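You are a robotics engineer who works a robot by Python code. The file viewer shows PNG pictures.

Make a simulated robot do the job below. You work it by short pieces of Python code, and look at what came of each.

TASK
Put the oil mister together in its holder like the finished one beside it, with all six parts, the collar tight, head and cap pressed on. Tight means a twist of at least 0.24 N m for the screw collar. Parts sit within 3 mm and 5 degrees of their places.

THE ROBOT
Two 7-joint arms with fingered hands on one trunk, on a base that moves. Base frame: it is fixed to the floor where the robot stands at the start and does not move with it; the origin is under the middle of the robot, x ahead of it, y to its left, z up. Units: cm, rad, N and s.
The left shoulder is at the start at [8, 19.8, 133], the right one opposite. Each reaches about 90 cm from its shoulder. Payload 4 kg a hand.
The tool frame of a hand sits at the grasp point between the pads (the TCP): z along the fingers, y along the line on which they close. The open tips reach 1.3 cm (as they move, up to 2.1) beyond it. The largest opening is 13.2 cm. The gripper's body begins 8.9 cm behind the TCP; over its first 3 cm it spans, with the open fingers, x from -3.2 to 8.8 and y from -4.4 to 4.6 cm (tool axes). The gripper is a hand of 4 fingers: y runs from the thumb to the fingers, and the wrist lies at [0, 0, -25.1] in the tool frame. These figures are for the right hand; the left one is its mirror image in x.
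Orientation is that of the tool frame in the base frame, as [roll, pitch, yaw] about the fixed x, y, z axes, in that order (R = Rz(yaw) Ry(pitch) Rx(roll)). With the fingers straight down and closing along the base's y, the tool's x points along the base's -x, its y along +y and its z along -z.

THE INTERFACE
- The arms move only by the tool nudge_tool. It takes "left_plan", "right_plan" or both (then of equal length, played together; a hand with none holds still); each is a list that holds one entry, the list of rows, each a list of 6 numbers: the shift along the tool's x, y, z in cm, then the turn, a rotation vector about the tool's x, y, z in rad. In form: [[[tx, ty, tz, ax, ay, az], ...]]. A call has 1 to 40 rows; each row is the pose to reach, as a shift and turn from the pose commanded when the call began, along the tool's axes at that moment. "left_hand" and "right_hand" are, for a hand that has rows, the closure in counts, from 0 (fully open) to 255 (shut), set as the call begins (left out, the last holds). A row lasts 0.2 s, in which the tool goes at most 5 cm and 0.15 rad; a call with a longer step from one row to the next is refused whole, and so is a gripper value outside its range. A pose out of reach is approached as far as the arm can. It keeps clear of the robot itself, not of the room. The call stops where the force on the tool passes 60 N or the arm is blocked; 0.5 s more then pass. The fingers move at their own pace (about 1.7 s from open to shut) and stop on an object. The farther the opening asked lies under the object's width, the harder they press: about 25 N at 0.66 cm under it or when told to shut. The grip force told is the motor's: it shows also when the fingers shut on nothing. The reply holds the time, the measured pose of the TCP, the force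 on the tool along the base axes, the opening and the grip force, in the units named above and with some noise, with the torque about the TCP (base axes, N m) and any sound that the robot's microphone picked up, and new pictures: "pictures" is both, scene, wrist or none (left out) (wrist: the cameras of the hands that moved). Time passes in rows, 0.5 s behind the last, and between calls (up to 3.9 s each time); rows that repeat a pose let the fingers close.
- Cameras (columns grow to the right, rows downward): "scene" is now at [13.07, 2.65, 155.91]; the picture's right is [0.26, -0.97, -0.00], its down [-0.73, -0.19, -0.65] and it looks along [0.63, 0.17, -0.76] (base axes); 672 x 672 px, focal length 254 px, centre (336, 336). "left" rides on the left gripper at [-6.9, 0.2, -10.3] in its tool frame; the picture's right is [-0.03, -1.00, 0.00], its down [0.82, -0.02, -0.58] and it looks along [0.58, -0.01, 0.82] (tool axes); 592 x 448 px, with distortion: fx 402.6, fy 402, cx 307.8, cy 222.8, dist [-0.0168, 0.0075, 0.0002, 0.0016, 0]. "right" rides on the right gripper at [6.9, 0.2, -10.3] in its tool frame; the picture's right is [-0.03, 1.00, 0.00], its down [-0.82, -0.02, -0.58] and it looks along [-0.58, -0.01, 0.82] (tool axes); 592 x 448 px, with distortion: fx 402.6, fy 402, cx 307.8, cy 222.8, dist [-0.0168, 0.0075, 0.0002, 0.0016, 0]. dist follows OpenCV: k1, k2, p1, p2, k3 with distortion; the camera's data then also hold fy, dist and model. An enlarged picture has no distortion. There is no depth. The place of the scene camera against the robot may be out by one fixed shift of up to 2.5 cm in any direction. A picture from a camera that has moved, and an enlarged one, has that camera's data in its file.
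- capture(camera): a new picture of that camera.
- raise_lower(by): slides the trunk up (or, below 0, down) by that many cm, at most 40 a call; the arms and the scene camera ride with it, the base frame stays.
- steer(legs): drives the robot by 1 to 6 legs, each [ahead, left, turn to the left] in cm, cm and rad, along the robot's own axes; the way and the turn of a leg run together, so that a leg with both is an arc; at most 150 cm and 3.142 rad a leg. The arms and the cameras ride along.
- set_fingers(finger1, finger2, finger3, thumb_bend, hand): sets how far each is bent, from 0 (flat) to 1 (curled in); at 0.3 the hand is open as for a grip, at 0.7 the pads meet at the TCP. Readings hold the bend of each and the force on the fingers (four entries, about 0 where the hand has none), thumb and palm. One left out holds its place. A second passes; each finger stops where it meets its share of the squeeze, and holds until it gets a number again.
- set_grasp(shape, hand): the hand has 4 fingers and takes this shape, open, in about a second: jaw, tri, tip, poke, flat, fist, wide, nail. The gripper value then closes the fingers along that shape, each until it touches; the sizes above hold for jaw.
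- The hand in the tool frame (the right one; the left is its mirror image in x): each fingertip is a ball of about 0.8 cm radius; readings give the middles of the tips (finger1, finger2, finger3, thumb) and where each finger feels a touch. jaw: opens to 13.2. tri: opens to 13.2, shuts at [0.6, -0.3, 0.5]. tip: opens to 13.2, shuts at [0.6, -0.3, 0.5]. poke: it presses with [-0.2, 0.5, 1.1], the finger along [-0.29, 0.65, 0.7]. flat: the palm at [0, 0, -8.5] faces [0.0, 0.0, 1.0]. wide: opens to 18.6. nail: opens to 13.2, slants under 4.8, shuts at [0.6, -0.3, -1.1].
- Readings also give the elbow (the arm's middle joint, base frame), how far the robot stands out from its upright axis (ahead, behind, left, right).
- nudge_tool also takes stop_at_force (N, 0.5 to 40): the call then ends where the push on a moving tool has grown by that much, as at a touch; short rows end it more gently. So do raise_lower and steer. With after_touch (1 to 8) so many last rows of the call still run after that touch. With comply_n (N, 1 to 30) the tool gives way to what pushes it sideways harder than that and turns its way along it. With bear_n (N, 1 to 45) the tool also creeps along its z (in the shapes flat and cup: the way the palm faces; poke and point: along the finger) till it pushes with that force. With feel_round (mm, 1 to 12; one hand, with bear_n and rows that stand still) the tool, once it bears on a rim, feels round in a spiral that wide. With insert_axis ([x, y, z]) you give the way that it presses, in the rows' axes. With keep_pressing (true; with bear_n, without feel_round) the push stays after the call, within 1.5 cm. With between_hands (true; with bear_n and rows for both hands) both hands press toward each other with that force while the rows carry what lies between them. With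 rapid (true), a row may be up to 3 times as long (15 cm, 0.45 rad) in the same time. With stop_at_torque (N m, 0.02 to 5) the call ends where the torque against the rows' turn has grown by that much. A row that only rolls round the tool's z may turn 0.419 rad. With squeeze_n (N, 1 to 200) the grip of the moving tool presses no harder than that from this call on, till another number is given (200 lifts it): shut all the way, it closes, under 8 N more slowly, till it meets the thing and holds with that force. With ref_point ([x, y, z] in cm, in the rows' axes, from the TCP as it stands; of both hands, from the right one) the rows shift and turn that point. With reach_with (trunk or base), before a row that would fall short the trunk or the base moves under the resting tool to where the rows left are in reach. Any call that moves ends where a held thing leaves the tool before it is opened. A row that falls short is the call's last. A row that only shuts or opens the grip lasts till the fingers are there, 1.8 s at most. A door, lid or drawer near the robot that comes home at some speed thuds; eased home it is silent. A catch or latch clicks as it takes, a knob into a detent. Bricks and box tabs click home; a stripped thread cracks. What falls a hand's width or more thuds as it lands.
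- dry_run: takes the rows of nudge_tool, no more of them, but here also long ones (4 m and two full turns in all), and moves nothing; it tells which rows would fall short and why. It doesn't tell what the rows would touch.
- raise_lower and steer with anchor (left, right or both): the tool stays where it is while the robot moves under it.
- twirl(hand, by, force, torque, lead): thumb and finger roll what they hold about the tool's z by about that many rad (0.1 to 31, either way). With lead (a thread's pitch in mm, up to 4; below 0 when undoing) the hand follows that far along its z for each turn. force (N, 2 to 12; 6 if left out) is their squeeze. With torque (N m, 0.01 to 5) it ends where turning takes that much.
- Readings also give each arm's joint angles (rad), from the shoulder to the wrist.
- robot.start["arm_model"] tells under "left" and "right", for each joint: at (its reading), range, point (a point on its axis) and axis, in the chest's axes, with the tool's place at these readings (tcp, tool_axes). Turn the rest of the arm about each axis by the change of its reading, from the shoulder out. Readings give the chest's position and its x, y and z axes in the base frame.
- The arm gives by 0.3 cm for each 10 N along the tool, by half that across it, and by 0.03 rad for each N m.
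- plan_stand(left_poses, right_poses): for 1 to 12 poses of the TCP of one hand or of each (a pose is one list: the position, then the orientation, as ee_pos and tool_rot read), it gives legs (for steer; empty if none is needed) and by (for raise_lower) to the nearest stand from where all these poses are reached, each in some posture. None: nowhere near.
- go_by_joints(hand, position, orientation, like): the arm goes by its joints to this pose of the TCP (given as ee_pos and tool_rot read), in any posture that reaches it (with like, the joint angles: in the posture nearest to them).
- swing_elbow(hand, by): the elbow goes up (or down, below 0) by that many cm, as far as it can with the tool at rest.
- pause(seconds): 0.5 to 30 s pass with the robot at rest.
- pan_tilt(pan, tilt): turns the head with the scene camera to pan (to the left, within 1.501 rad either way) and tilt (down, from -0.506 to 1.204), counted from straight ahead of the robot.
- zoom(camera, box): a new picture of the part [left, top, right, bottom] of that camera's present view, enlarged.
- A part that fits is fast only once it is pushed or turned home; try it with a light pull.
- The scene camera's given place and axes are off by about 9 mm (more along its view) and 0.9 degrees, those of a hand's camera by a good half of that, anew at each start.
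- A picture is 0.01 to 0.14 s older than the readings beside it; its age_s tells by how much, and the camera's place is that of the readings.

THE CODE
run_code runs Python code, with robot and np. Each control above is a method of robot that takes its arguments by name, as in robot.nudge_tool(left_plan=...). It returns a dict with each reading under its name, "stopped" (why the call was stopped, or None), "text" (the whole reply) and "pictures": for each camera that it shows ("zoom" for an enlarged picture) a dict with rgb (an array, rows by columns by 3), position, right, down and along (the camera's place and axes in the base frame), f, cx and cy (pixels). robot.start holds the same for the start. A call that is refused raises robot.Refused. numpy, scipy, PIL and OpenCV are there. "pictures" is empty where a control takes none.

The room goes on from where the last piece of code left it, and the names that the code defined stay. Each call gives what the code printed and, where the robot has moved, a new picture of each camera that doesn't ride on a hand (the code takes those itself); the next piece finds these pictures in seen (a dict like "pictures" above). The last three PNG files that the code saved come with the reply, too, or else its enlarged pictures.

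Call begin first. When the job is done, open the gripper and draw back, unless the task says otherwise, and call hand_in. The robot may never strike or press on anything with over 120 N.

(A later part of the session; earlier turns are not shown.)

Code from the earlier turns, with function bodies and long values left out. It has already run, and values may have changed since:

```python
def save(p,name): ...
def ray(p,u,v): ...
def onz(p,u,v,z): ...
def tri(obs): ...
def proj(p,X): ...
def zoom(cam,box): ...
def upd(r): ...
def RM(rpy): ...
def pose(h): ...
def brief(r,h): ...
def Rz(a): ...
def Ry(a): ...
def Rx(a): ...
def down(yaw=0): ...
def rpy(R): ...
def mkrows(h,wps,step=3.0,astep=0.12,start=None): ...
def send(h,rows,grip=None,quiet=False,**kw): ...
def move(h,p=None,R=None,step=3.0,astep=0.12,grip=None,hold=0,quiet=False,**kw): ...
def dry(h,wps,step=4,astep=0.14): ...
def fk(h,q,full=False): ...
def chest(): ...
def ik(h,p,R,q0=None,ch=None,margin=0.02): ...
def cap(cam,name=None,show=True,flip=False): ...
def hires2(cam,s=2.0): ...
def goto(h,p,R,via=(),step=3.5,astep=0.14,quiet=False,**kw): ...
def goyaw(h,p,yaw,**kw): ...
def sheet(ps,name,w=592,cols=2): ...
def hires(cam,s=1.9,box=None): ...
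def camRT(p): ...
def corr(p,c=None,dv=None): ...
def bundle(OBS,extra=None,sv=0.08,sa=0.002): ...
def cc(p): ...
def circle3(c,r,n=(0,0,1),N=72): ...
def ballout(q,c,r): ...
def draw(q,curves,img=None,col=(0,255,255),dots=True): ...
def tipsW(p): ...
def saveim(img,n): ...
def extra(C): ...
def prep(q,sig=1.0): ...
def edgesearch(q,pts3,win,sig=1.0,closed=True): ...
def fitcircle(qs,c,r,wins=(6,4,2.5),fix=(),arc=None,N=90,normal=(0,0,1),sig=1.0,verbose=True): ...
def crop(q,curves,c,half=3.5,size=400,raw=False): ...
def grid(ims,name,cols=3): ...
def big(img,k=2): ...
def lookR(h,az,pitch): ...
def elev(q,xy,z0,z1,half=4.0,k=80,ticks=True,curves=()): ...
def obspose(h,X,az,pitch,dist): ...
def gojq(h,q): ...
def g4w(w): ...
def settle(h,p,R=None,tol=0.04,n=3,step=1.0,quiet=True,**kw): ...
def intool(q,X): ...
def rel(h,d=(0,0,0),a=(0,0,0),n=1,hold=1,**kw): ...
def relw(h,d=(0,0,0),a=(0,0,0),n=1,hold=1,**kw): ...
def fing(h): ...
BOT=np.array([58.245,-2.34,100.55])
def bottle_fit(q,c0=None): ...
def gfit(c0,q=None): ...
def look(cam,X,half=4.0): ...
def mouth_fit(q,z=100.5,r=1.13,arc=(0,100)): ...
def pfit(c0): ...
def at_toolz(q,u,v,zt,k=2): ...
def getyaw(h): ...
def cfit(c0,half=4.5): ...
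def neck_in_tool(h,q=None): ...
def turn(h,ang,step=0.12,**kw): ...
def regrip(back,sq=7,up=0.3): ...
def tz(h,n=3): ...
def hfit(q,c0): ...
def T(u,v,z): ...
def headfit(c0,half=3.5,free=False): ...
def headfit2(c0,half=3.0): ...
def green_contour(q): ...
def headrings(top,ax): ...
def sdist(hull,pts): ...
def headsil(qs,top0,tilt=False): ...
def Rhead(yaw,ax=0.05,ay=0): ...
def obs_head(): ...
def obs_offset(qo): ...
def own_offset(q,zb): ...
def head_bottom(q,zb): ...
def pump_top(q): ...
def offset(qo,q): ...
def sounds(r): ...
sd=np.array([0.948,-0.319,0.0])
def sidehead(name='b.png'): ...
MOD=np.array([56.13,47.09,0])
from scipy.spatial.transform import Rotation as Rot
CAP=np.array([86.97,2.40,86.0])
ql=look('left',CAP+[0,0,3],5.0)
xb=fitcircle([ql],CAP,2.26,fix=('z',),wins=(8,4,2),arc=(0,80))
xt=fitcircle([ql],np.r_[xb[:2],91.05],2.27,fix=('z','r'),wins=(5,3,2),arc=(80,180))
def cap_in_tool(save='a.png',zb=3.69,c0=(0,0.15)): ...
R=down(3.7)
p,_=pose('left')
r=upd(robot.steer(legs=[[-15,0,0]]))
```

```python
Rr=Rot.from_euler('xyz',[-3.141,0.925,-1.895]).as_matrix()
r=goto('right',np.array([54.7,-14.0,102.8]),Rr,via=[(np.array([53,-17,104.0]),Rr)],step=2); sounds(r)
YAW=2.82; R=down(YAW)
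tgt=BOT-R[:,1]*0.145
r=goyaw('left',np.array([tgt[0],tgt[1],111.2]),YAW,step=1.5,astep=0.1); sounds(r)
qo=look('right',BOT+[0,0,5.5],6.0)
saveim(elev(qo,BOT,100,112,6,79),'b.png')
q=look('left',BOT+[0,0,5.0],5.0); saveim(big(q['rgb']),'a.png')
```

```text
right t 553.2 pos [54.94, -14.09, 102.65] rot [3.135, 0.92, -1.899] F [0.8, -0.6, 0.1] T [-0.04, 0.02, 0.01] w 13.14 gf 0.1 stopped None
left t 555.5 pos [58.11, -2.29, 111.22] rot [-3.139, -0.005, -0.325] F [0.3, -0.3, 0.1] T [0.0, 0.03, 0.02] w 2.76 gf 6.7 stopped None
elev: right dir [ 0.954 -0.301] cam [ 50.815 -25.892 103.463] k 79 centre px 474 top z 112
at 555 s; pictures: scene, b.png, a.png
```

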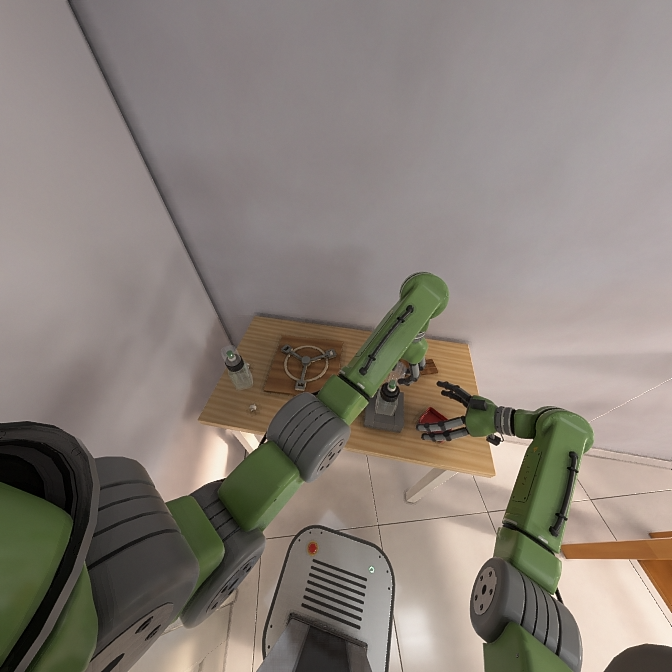

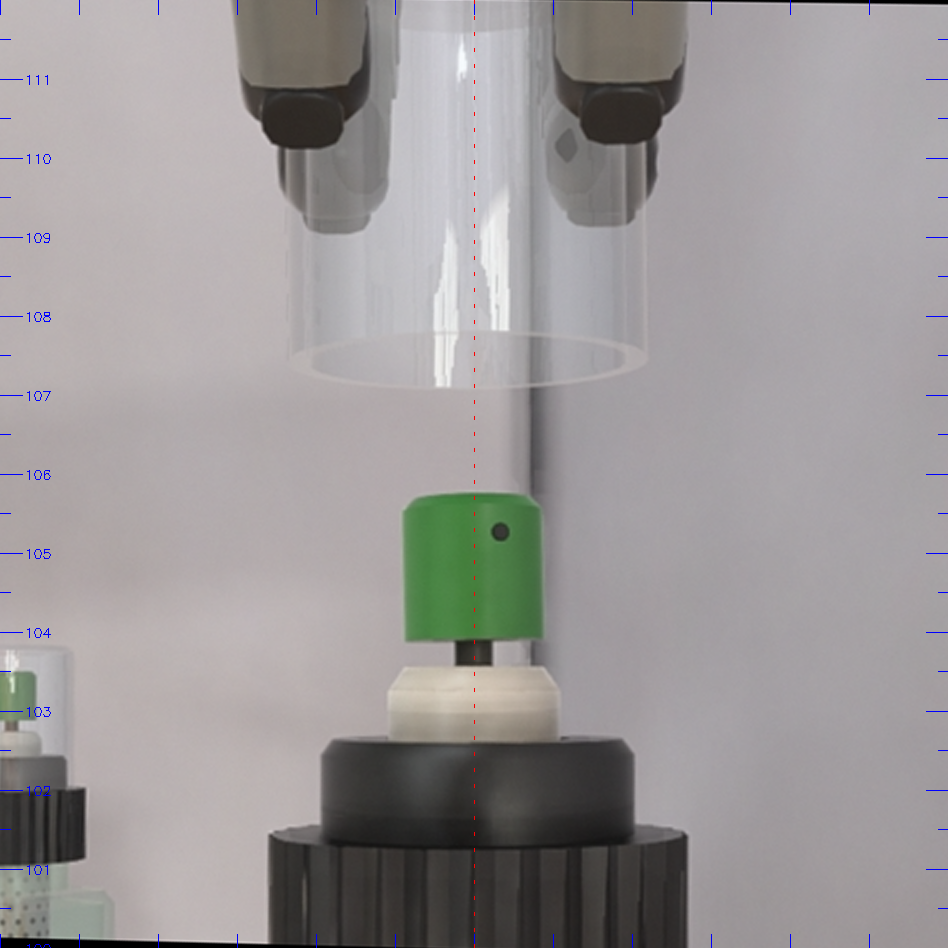

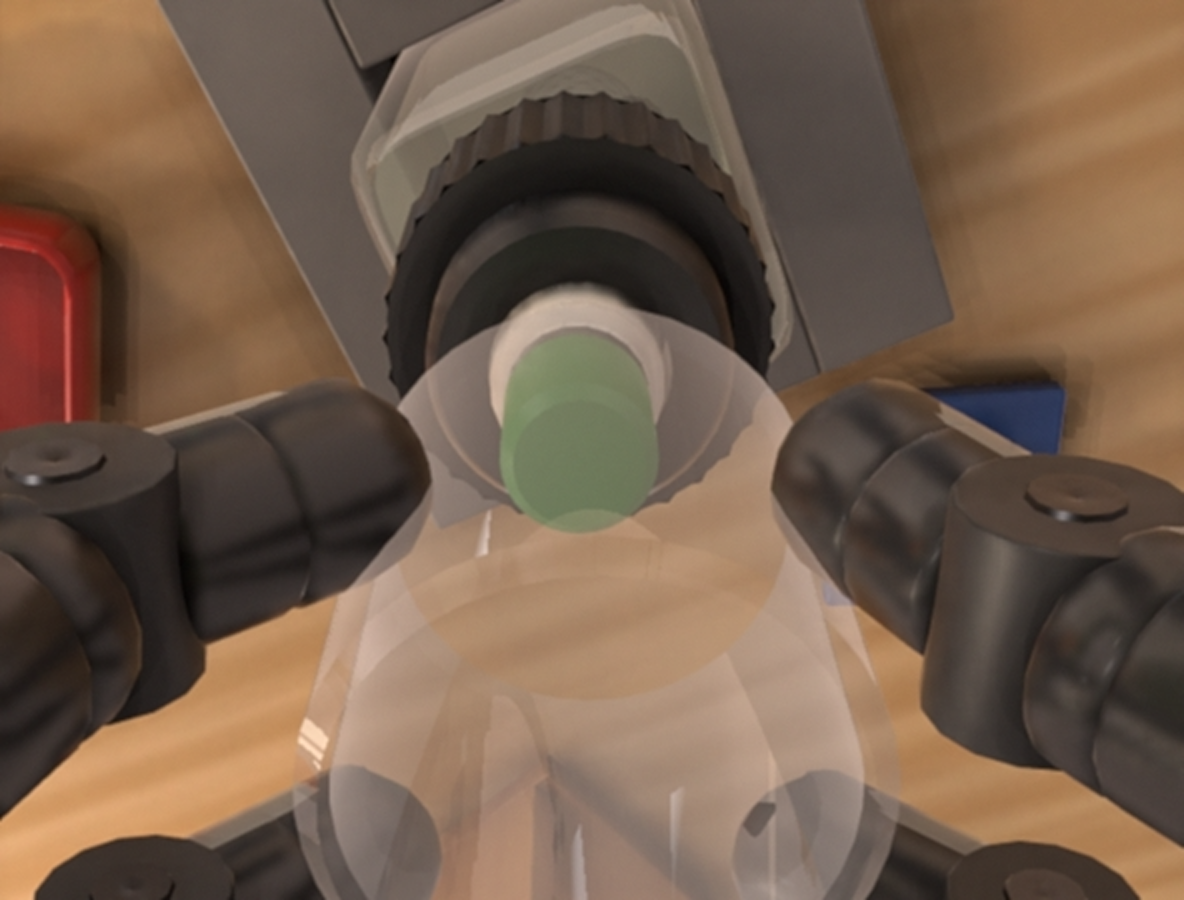

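```python
def boss_in_tool(save='a.png'):
    q=look('left',BOT+[0,0,2.0],4.0)
    # collar shoulder: foot of the boss, and boss top chamfer
    x1=fitcircle([q],np.r_[BOT[:2],102.5],1.96,fix=('z','r'),wins=(14,6,3),arc=(0,100),verbose=False)
    x2=fitcircle([q],np.r_[x1[:2],101.5],2.6,fix=('z','r'),wins=(6,3),arc=(0,80),verbose=False)
    print('boss',x1,intool(q,x1[:3]),'collar',x2,intool(q,x2[:3]))
    capb=q['tcp']+q['R']@np.array([0.008,0.145,3.69])
    saveim(big(draw(q,[circle3(x1[:3],x1[3],(0,0,1),60),circle3(x2[:3],x2[3],(0,0,1),60),circle3(capb,2.255,(0,0,1),40)])),save)
    return q,x1
def sidecap(name='b.png'):
    qo=look('right',BOT+[0,0,3.3],3.4)
    saveim(elev(qo,BOT,100.8,106.8,3.0,158),name); return qo
r=relw('left',0.1*sd+np.array([0,0,-4.1]),n=8,hold=1,stop_at_force=2.5); sounds(r)
q,x1=boss_in_tool(); qo=sidecap()
```

```text
left t 557.4 pos [58.32, -2.27, 107.25] rot [-3.137, -0.002, -0.321] F [0.2, -0.5, 0.1] T [-0.01, -0.02, 0.0] w 2.76 gf 6.8 stopped None
boss [ 58.229  -2.353 102.5     1.96 ] [-0.013  0.091  4.629] collar [ 58.248  -2.465 101.5     2.6  ] [0.038 0.193 5.629]
elev: right dir [ 0.954 -0.3  ] cam [ 50.835 -25.872 103.463] k 158 centre px 474.0 top z 106.8
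at 557 s; pictures: scene, a.png, b.png
```

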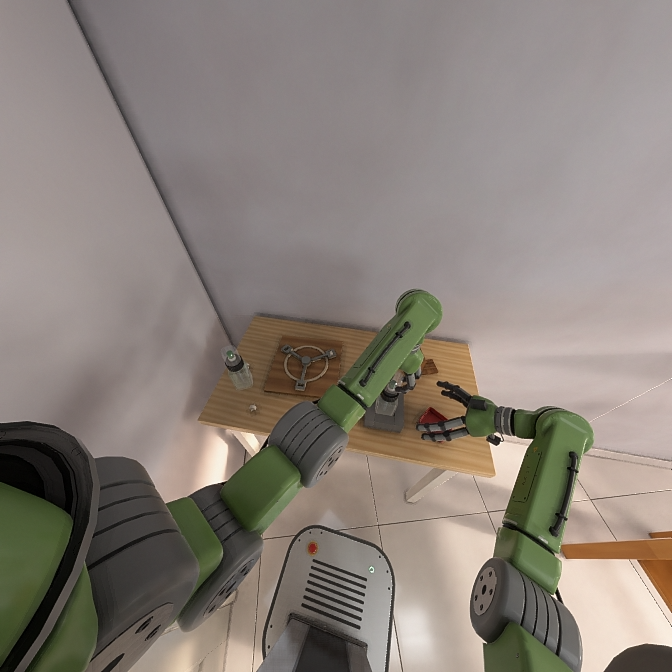

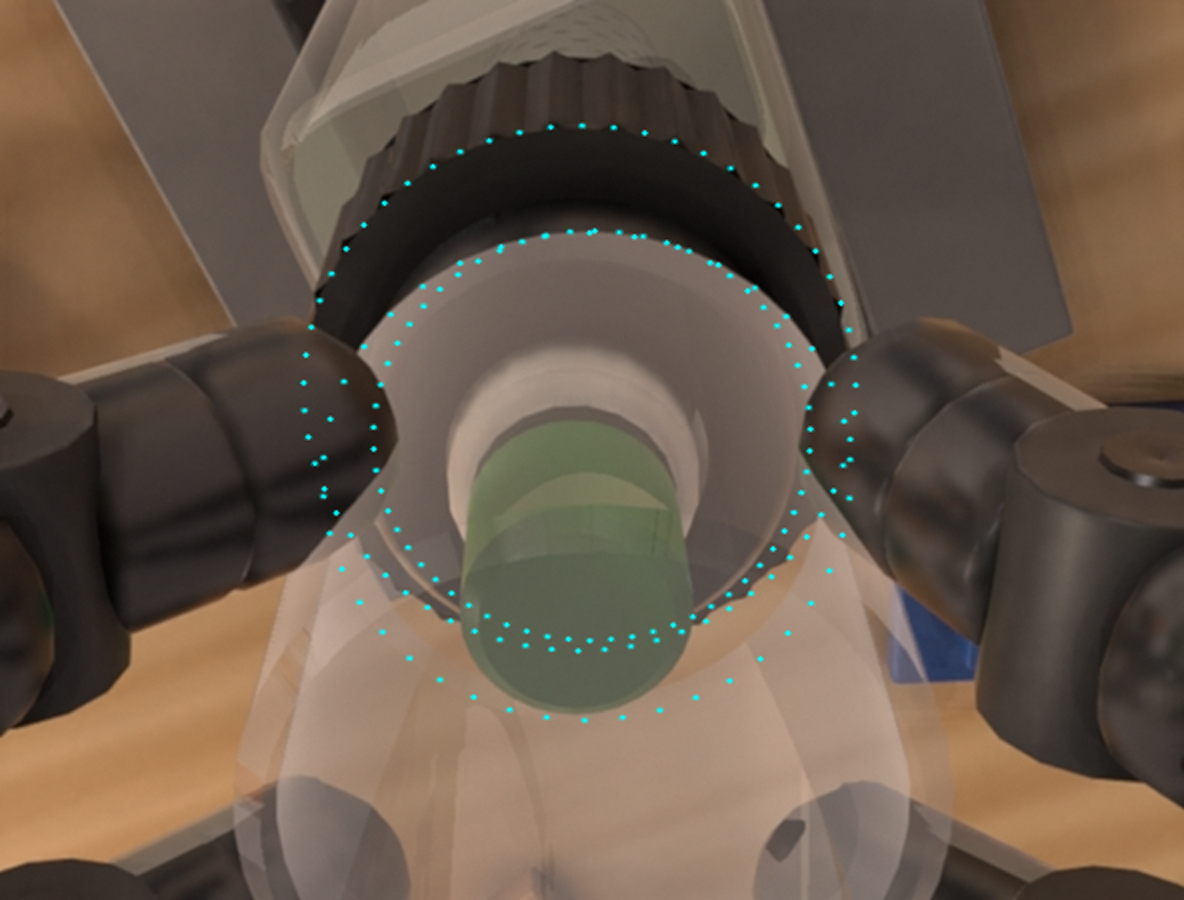

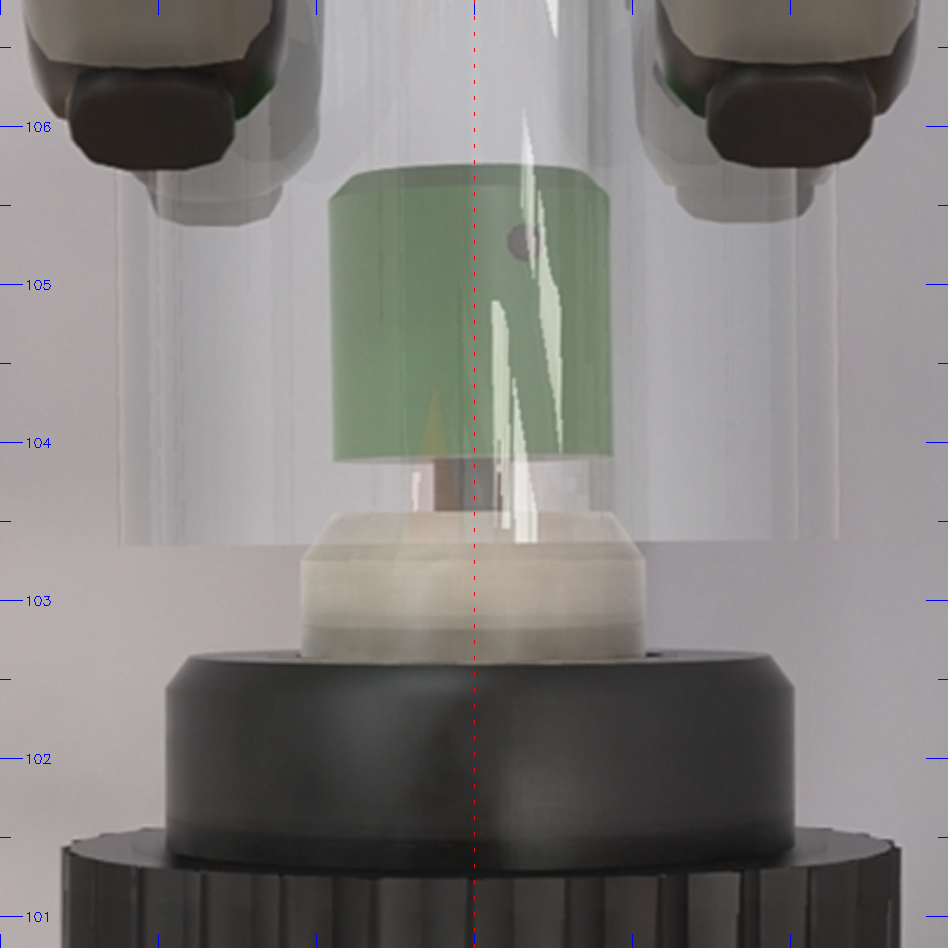

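```python
r=rel('left',(0.0,0.04,0.55),n=3,hold=1,stop_at_force=3); sounds(r)
r=rel('left',(0.0,0.0,0.8),n=12,hold=1,stop_at_force=4); sounds(r); fing('left')
r=upd(robot.pause(seconds=0.6)); print(r['left_mean force'],r['left_ee_pos']); sounds(r)
q=look('left',BOT+[0,0,3.0],4.0); saveim(big(q['rgb']),'a.png'); qo=sidecap()
```

```text
left t 558.4 pos [58.37, -2.22, 106.59] rot [-3.139, -0.004, -0.321] F [0.4, 0.2, -0.2] T [0.0, 0.0, -0.01] w 2.76 gf 6.9 stopped None
left t 561.2 pos [58.17, -2.21, 105.82] rot [-3.139, -0.004, -0.321] F [0.4, -0.8, -0.2] T [-0.06, 0.02, -0.02] w 2.75 gf 6.4 stopped None
   tips [[-1.82, 2.16, 0.46], [1.85, 2.24, 0.42], [1.87, -2.11, 0.57], [-1.88, -2.17, 0.55]] ff [7.0, 7.2, 6.9, 0.0, 6.6, 0.0]
[0.17, 0.01, 0.24] [58.17, -2.21, 105.82]
elev: right dir [ 0.954 -0.3  ] cam [ 50.835 -25.882 103.463] k 158 centre px 474.0 top z 106.8
at 562 s; pictures: scene, a.png, b.png
```

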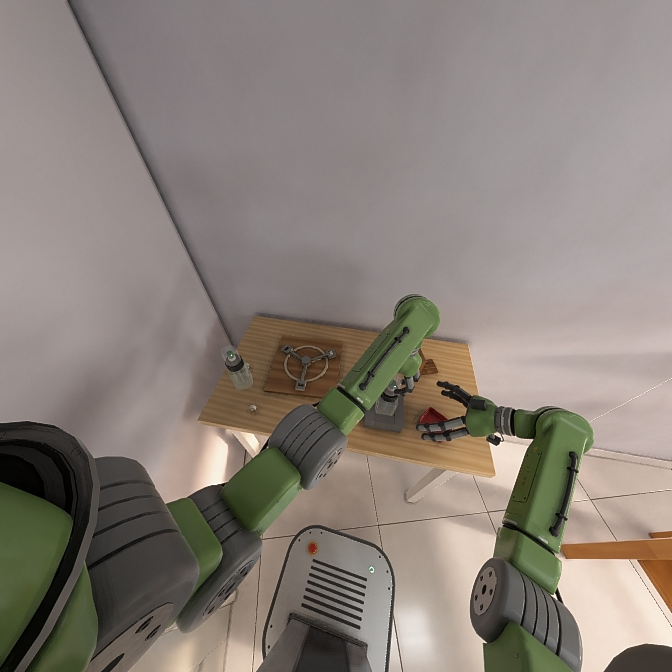

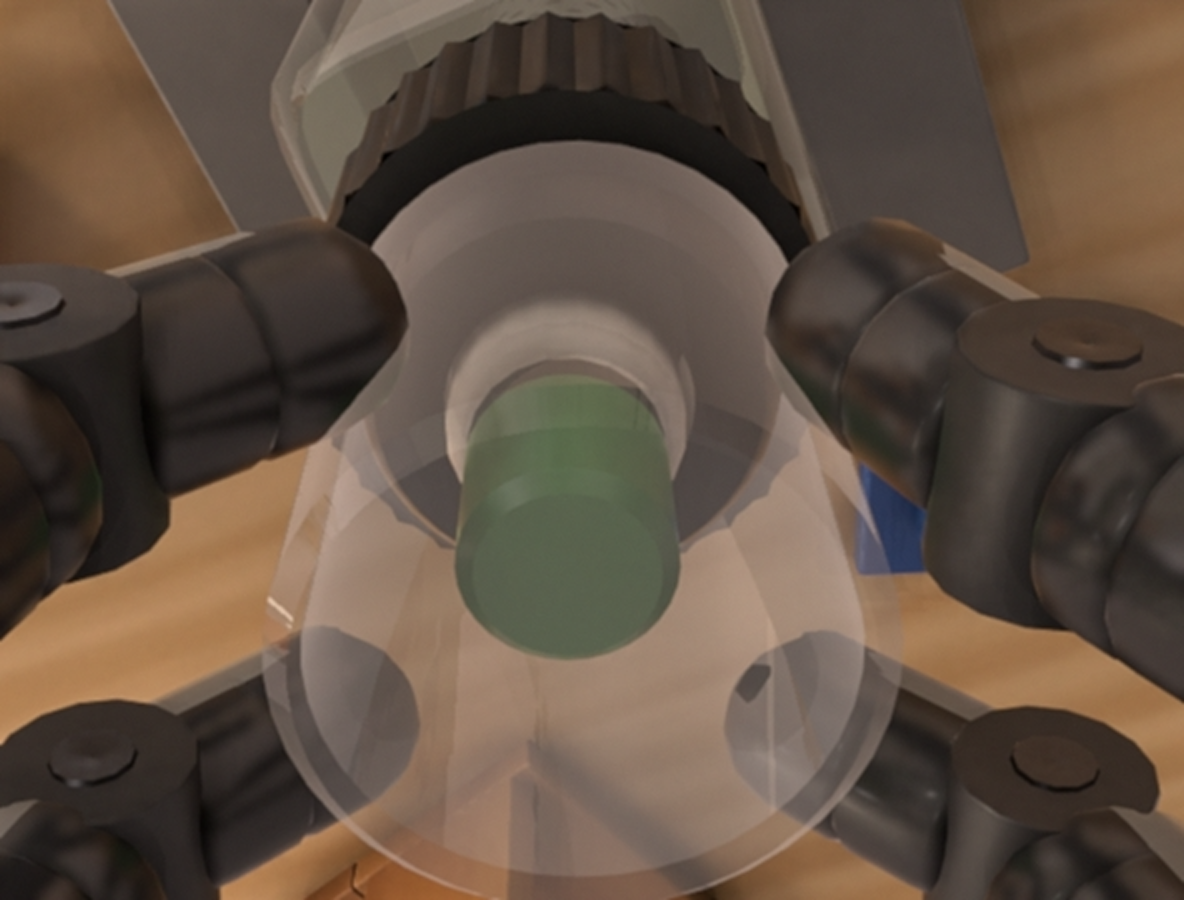

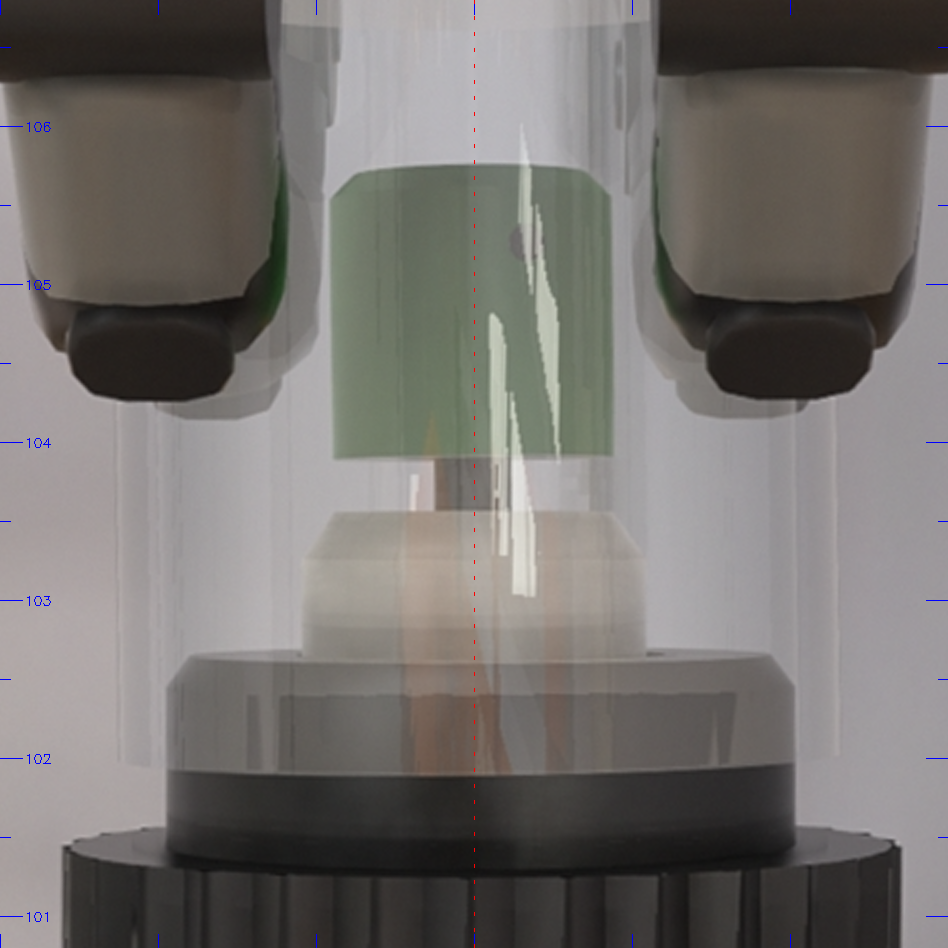

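```python
r=rel('left',(0.0,0.0,0.8),n=16,hold=2,stop_at_force=8); sounds(r); fing('left')
r=upd(robot.pause(seconds=0.6)); print(r['left_mean force'],r['left_ee_pos']); sounds(r)
q=look('left',BOT+[0,0,3.0],4.0); saveim(big(q['rgb']),'a.png'); qo=sidecap()
```

```text
left t 565.6 pos [58.22, -2.33, 105.12] rot [-3.139, -0.005, -0.321] F [1.2, 0.3, 4.0] T [0.06, 0.03, -0.02] w 2.79 gf 7.5 stopped None
   tips [[-1.82, 2.16, 0.46], [1.85, 2.24, 0.42], [1.87, -2.11, 0.57], [-1.88, -2.17, 0.55]] ff [7.3, 7.1, 7.4, 0.0, 7.4, 0.1]
[-1.09, 0.59, 5.0] [58.24, -2.34, 105.11]
elev: right dir [ 0.953 -0.302] cam [ 50.805 -25.862 103.473] k 158 centre px 474.0 top z 106.8
at 566 s; pictures: scene, a.png, b.png
```

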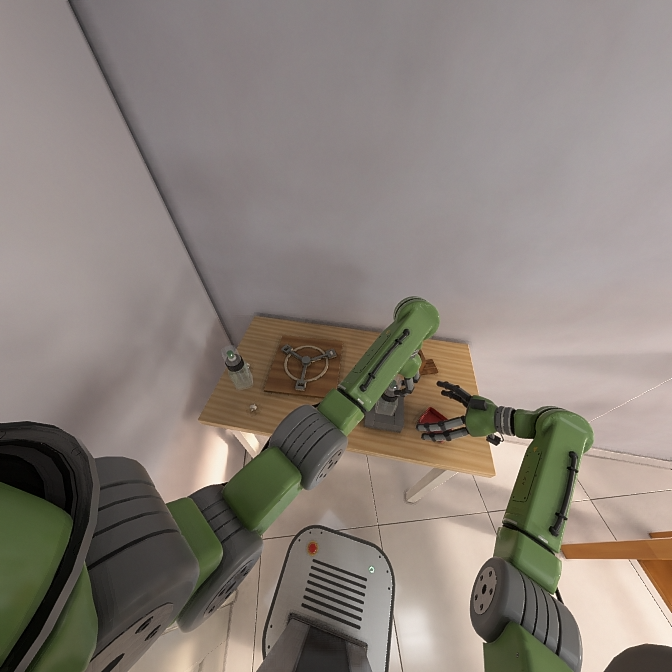

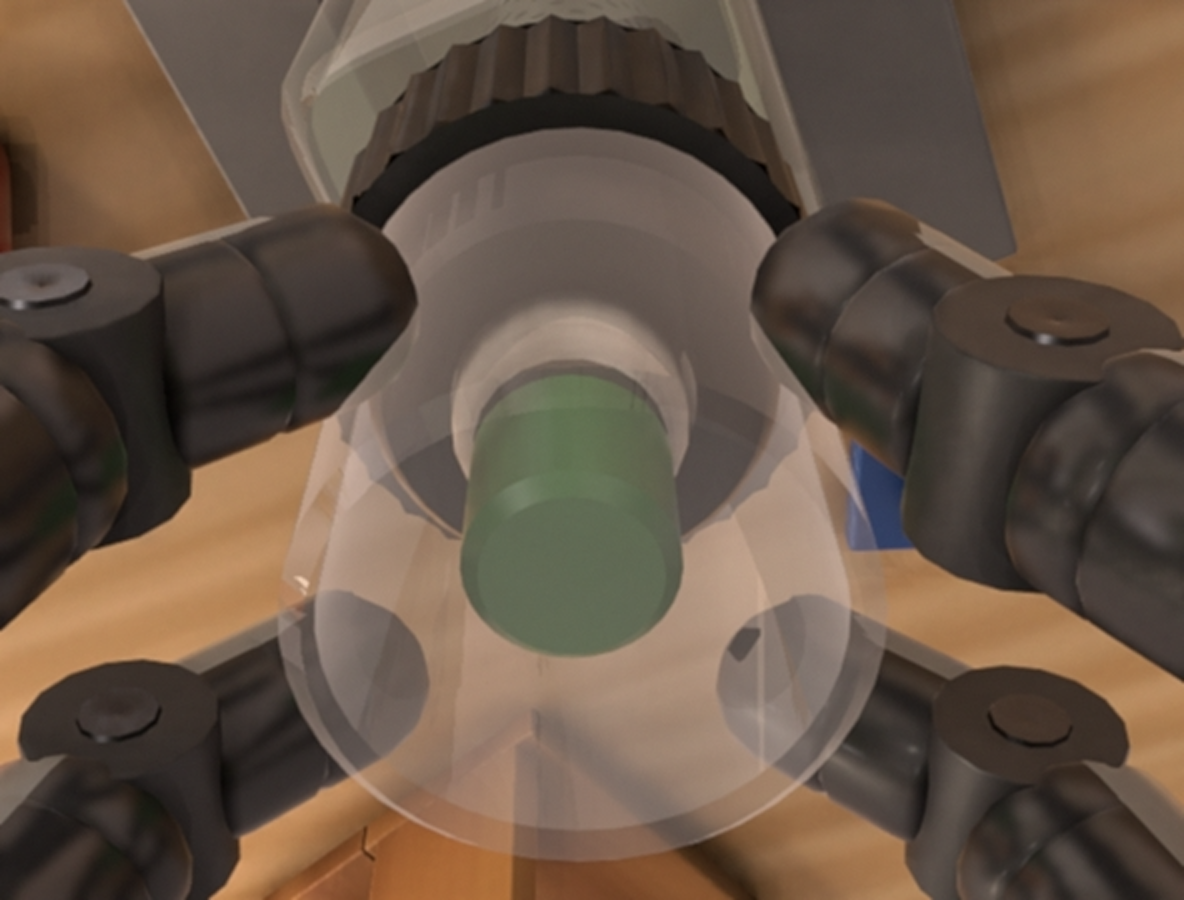

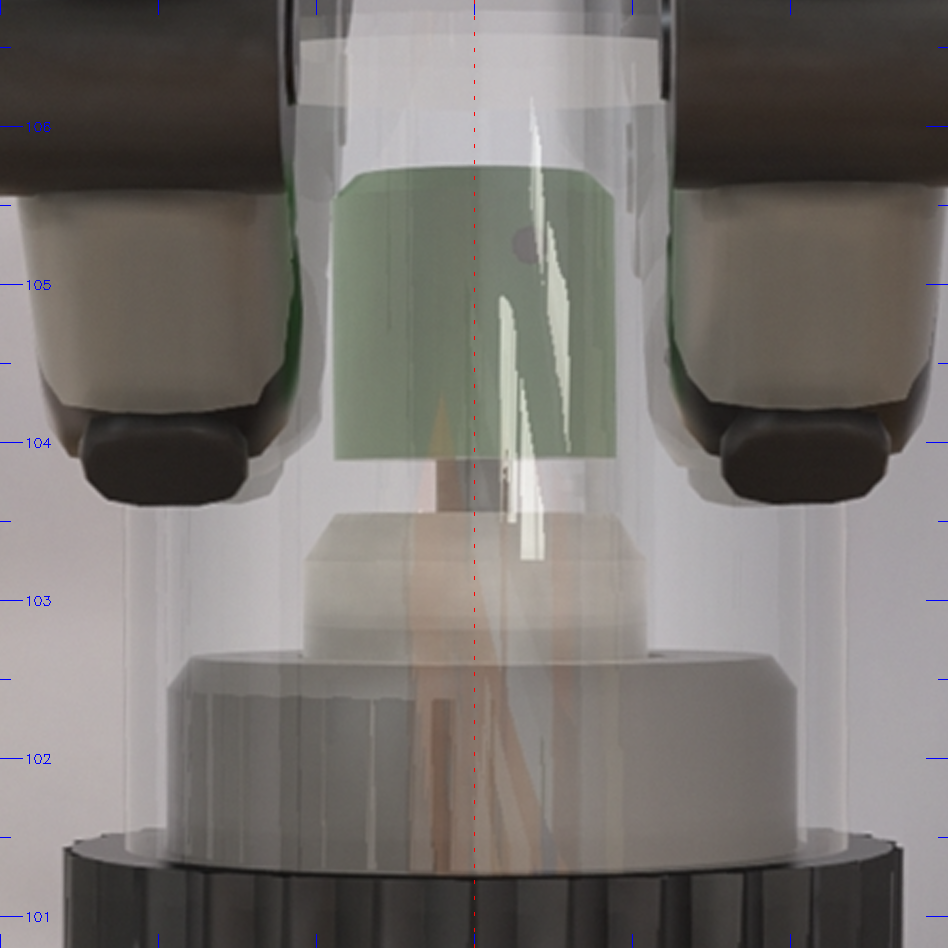

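```python
r=rel('left',(0.0,0.0,0.5),n=10,hold=2,stop_at_force=9); sounds(r); fing('left')
print([l for l in r['text'].split('\n') if 'sound' in l.lower() or 'click' in l.lower()])
r=upd(robot.pause(seconds=0.8)); print(r['left_mean force'],r['left_ee_pos']); sounds(r)
qo=sidecap()
```

```text
left t 569.1 pos [58.3, -2.21, 105.09] rot [-3.141, -0.01, -0.321] F [-1.7, -0.2, 12.4] T [-0.01, 0.07, 0.02] w 2.9 gf 6.7 stopped None
   tips [[-1.82, 2.16, 0.46], [1.85, 2.24, 0.42], [1.77, -1.98, 0.5], [-1.93, -1.99, 0.41]] ff [9.0, 8.1, 7.2, 0.1, 8.3, 0.1]
[]
[-2.01, 0.22, 11.34] [58.31, -2.21, 105.09]
elev: right dir [ 0.951 -0.308] cam [ 50.625 -25.842 103.483] k 158 centre px 474.0 top z 106.8
at 570 s; pictures: scene, b.png
```

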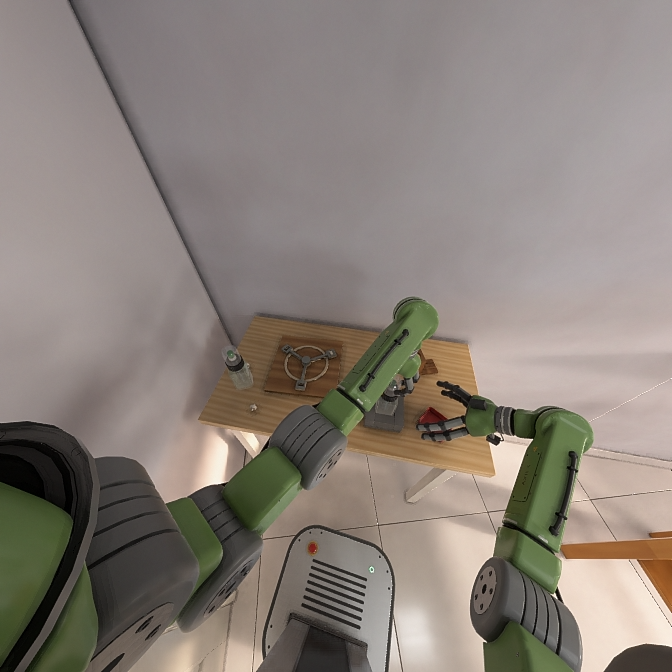

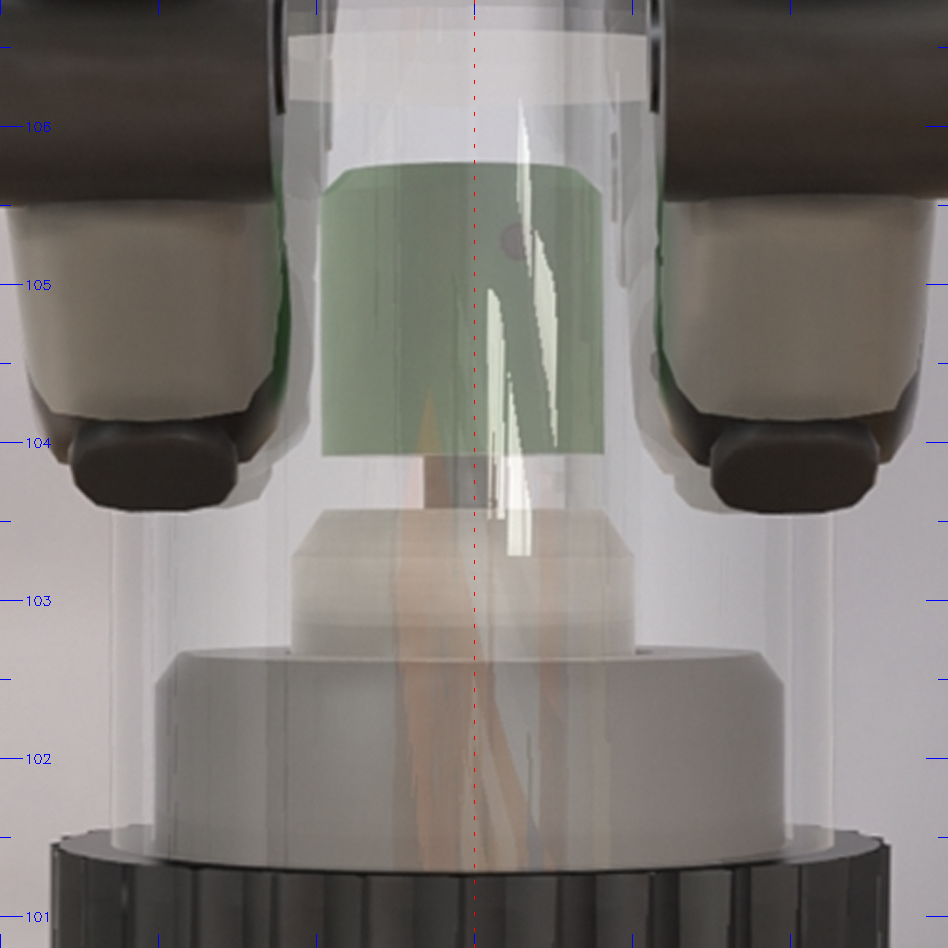

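```python
for d in (0.45,0.2,0.12,0.1):
    r=rel('left',(0.0,0.0,-d),n=4,hold=3,quiet=True); sounds(r)
    r=upd(robot.pause(seconds=0.8)); print(d,r['left_mean force'],r['left_ee_pos'])
    if r['left_mean force'][2]<-1.0: break
qo=sidecap()
```

```text
0.45 [-0.49, -0.63, 3.28] [58.33, -2.35, 105.1]
0.2 [-0.7, -0.71, 1.49] [58.34, -2.36, 105.12]
0.12 [-0.17, -1.28, 0.5] [58.18, -2.31, 105.21]
0.1 [-0.44, -0.12, -2.88] [58.21, -2.37, 105.29]
elev: right dir [ 0.952 -0.307] cam [ 50.675 -25.802 103.463] k 158 centre px 474.0 top z 106.8
at 581 s; pictures: scene, b.png
```

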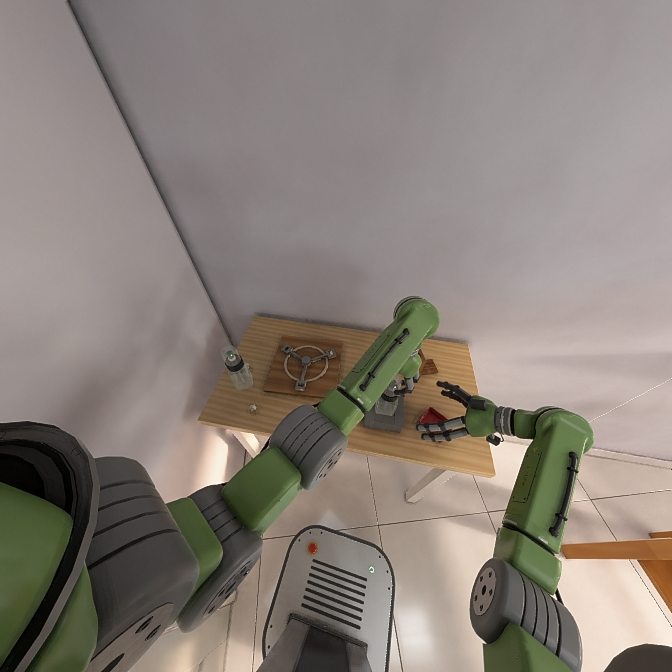

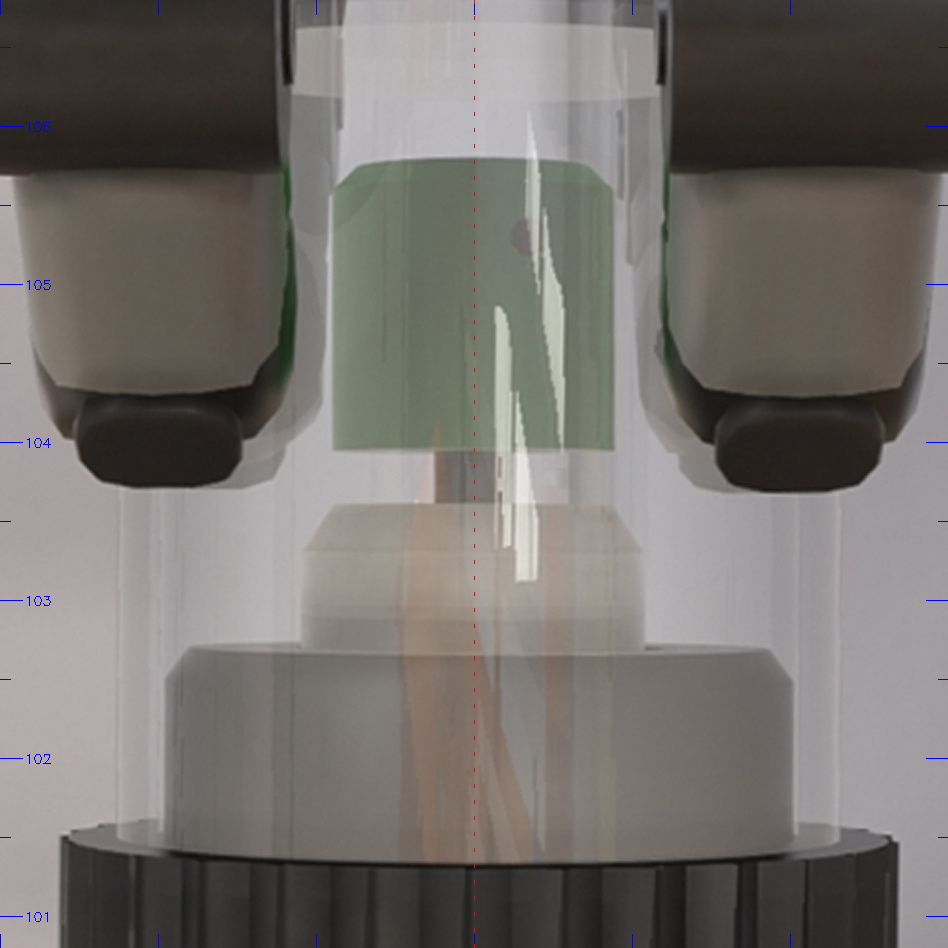

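```python
r=rel('left',(0.0,0.0,0.8),n=10,hold=3,stop_at_force=14); sounds(r)
r=upd(robot.pause(seconds=0.6)); print(r['left_mean force'],r['left_ee_pos'])
r=rel('left',(0.0,0.0,-0.4),n=4,hold=2); 
r=rel('left',(0,0,0),n=1,hold=4,grip=g4w(4.2)); sounds(r); fing('left')
r=rel('left',(0,0,0),n=1,hold=3,grip=g4w(7.5)); sounds(r); fing('left')
r=relw('left',(0,0,6.5),n=7,hold=1); sounds(r)
qo=look('right',BOT+[0,0,2.8],4.8)
saveim(elev(qo,BOT,98.5,107.5,4.5,105),'b.png')
q=look('left',BOT+[0,0,3.0],5.0); saveim(big(q['rgb']),'a.png')
```

```text
left t 583.8 pos [58.19, -2.31, 105.06] rot [-3.139, -0.006, -0.318] F [-2.5, -0.7, 8.8] T [0.02, 0.05, 0.07] w 2.82 gf 7.2 stopped None
[-2.75, -0.25, 9.64] [58.19, -2.31, 105.05]
left t 586.1 pos [58.25, -2.28, 105.21] rot [-3.14, -0.005, -0.321] F [-0.5, -1.3, 2.1] T [0.0, -0.02, 0.06] w 2.8 gf 6.9 stopped None
left t 588.1 pos [58.23, -2.21, 105.06] rot [-3.14, -0.004, -0.323] F [0.3, -0.1, 0.0] T [0.01, -0.02, 0.0] w 4.31 gf 0.0 stopped None
   tips [[-1.91, 2.78, 0.49], [1.82, 2.94, 0.48], [1.79, -2.91, 0.58], [-1.86, -2.92, 0.55]] ff [0.0, 0.0, 0.1, 0.0, 0.0, 0.0]
left t 589.7 pos [58.23, -2.21, 105.05] rot [-3.14, -0.004, -0.323] F [0.1, -0.7, 0.0] T [-0.05, -0.02, 0.02] w 7.29 gf 0.0 stopped None
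   tips [[-1.86, 4.49, 0.47], [1.85, 4.52, 0.46], [1.76, -4.47, 0.46], [-1.85, -4.41, 0.56]] ff [0.0, 0.0, 0.0, 0.0, 0.0, 0.0]
left t 591.5 pos [58.32, -2.2, 111.52] rot [-3.138, -0.003, -0.323] F [-0.3, 0.8, 0.0] T [-0.01, 0.02, 0.0] w 7.29 gf 0.0 stopped None
elev: right dir [ 0.952 -0.308] cam [ 50.665 -25.792 103.463] k 105 centre px 472.5 top z 107.5
at 591 s; pictures: scene, b.png, a.png
```

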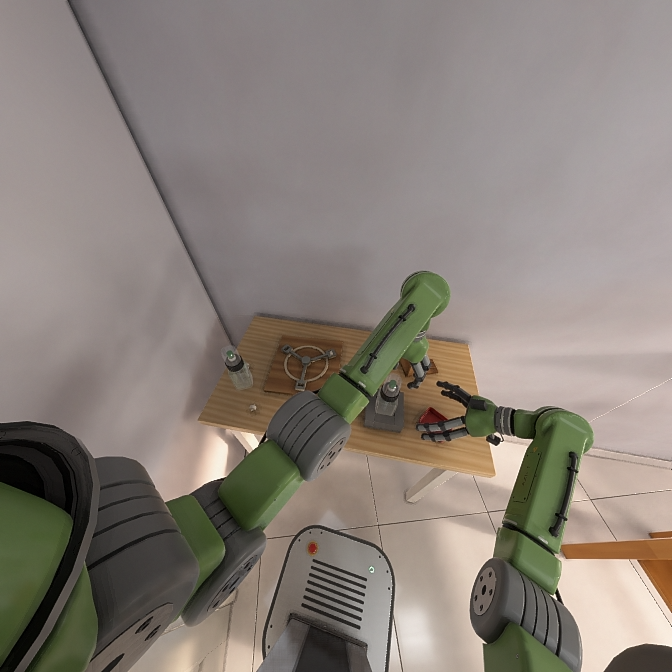

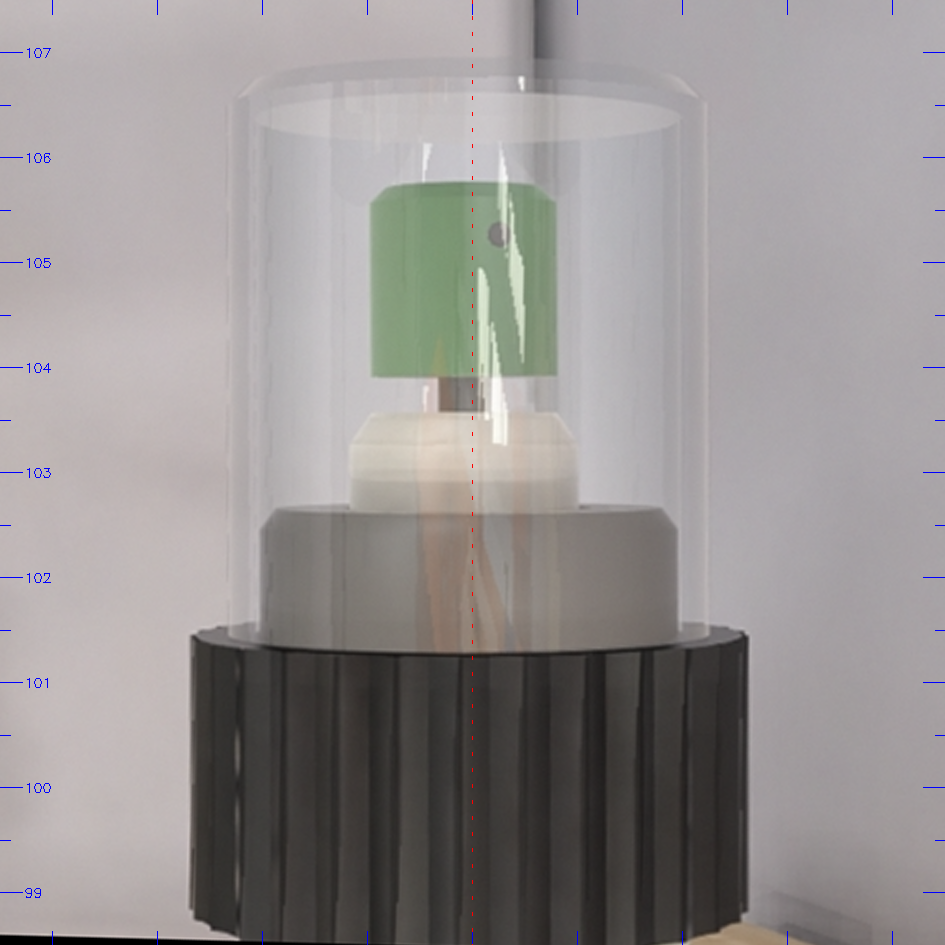

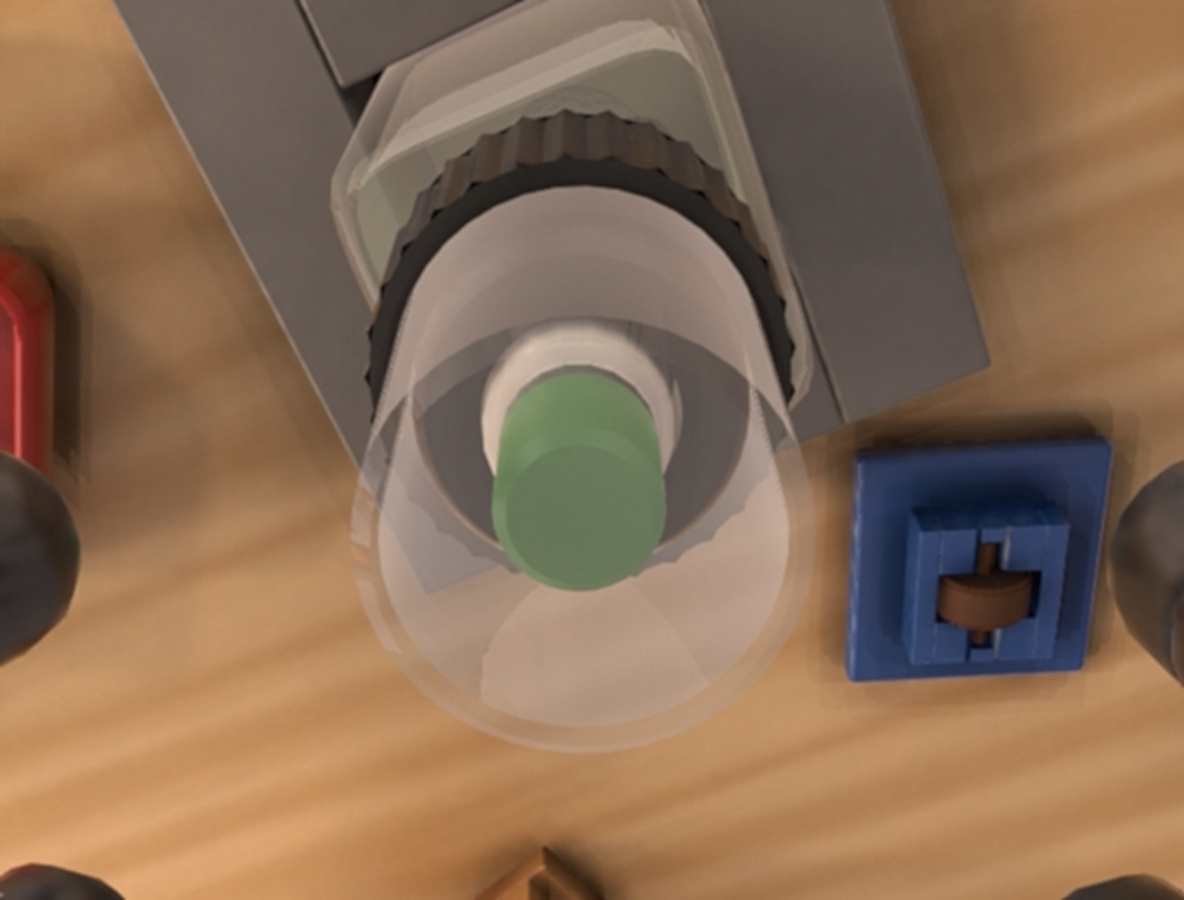

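```python
r=goto('left',np.array([60,14,116.0]),down(YAW),via=[(np.array([59,1,114.0]),down(YAW))],step=2.5,grip=0); sounds(r)
r=goto('right',np.array([51.5,-21,101.5]),Rr,step=2); sounds(r)
qo=look('right',np.r_[BOT[:2],99.0],10.5)
A=elev(qo,BOT,89.5,108,5,50)
qm=look('right',np.r_[MOD[:2],97.0],10.5)
B=elev(qm,MOD,87.45,105.95,5,50)
h=min(A.shape[0],B.shape[0])
saveim(np.hstack([A[:h],B[:h]]),'b.png')
qs=robot.zoom(camera='scene',box=[190,230,510,550])['pictures']['zoom']; saveim(qs['rgb'],'a.png')
```

```text
left t 593.8 pos [59.93, 13.87, 115.68] rot [3.138, 0.002, -0.323] F [-0.5, 0.4, -0.3] T [0.03, 0.0, 0.0] w 13.1 gf 0.0 stopped None
right t 595.2 pos [51.52, -21.23, 101.36] rot [-3.139, 0.929, -1.894] F [0.9, -0.1, -0.8] T [0.02, 0.0, 0.01] w 13.14 gf 0.0 stopped None
elev: right dir [ 0.939 -0.343] cam [ 47.085 -32.912 102.153] k 50 centre px 250 top z 108
elev: right dir [ 0.994 -0.112] cam [ 47.085 -32.912 102.153] k 50 centre px 250 top z 105.95
at 595 s; pictures: scene, b.png, a.png
```

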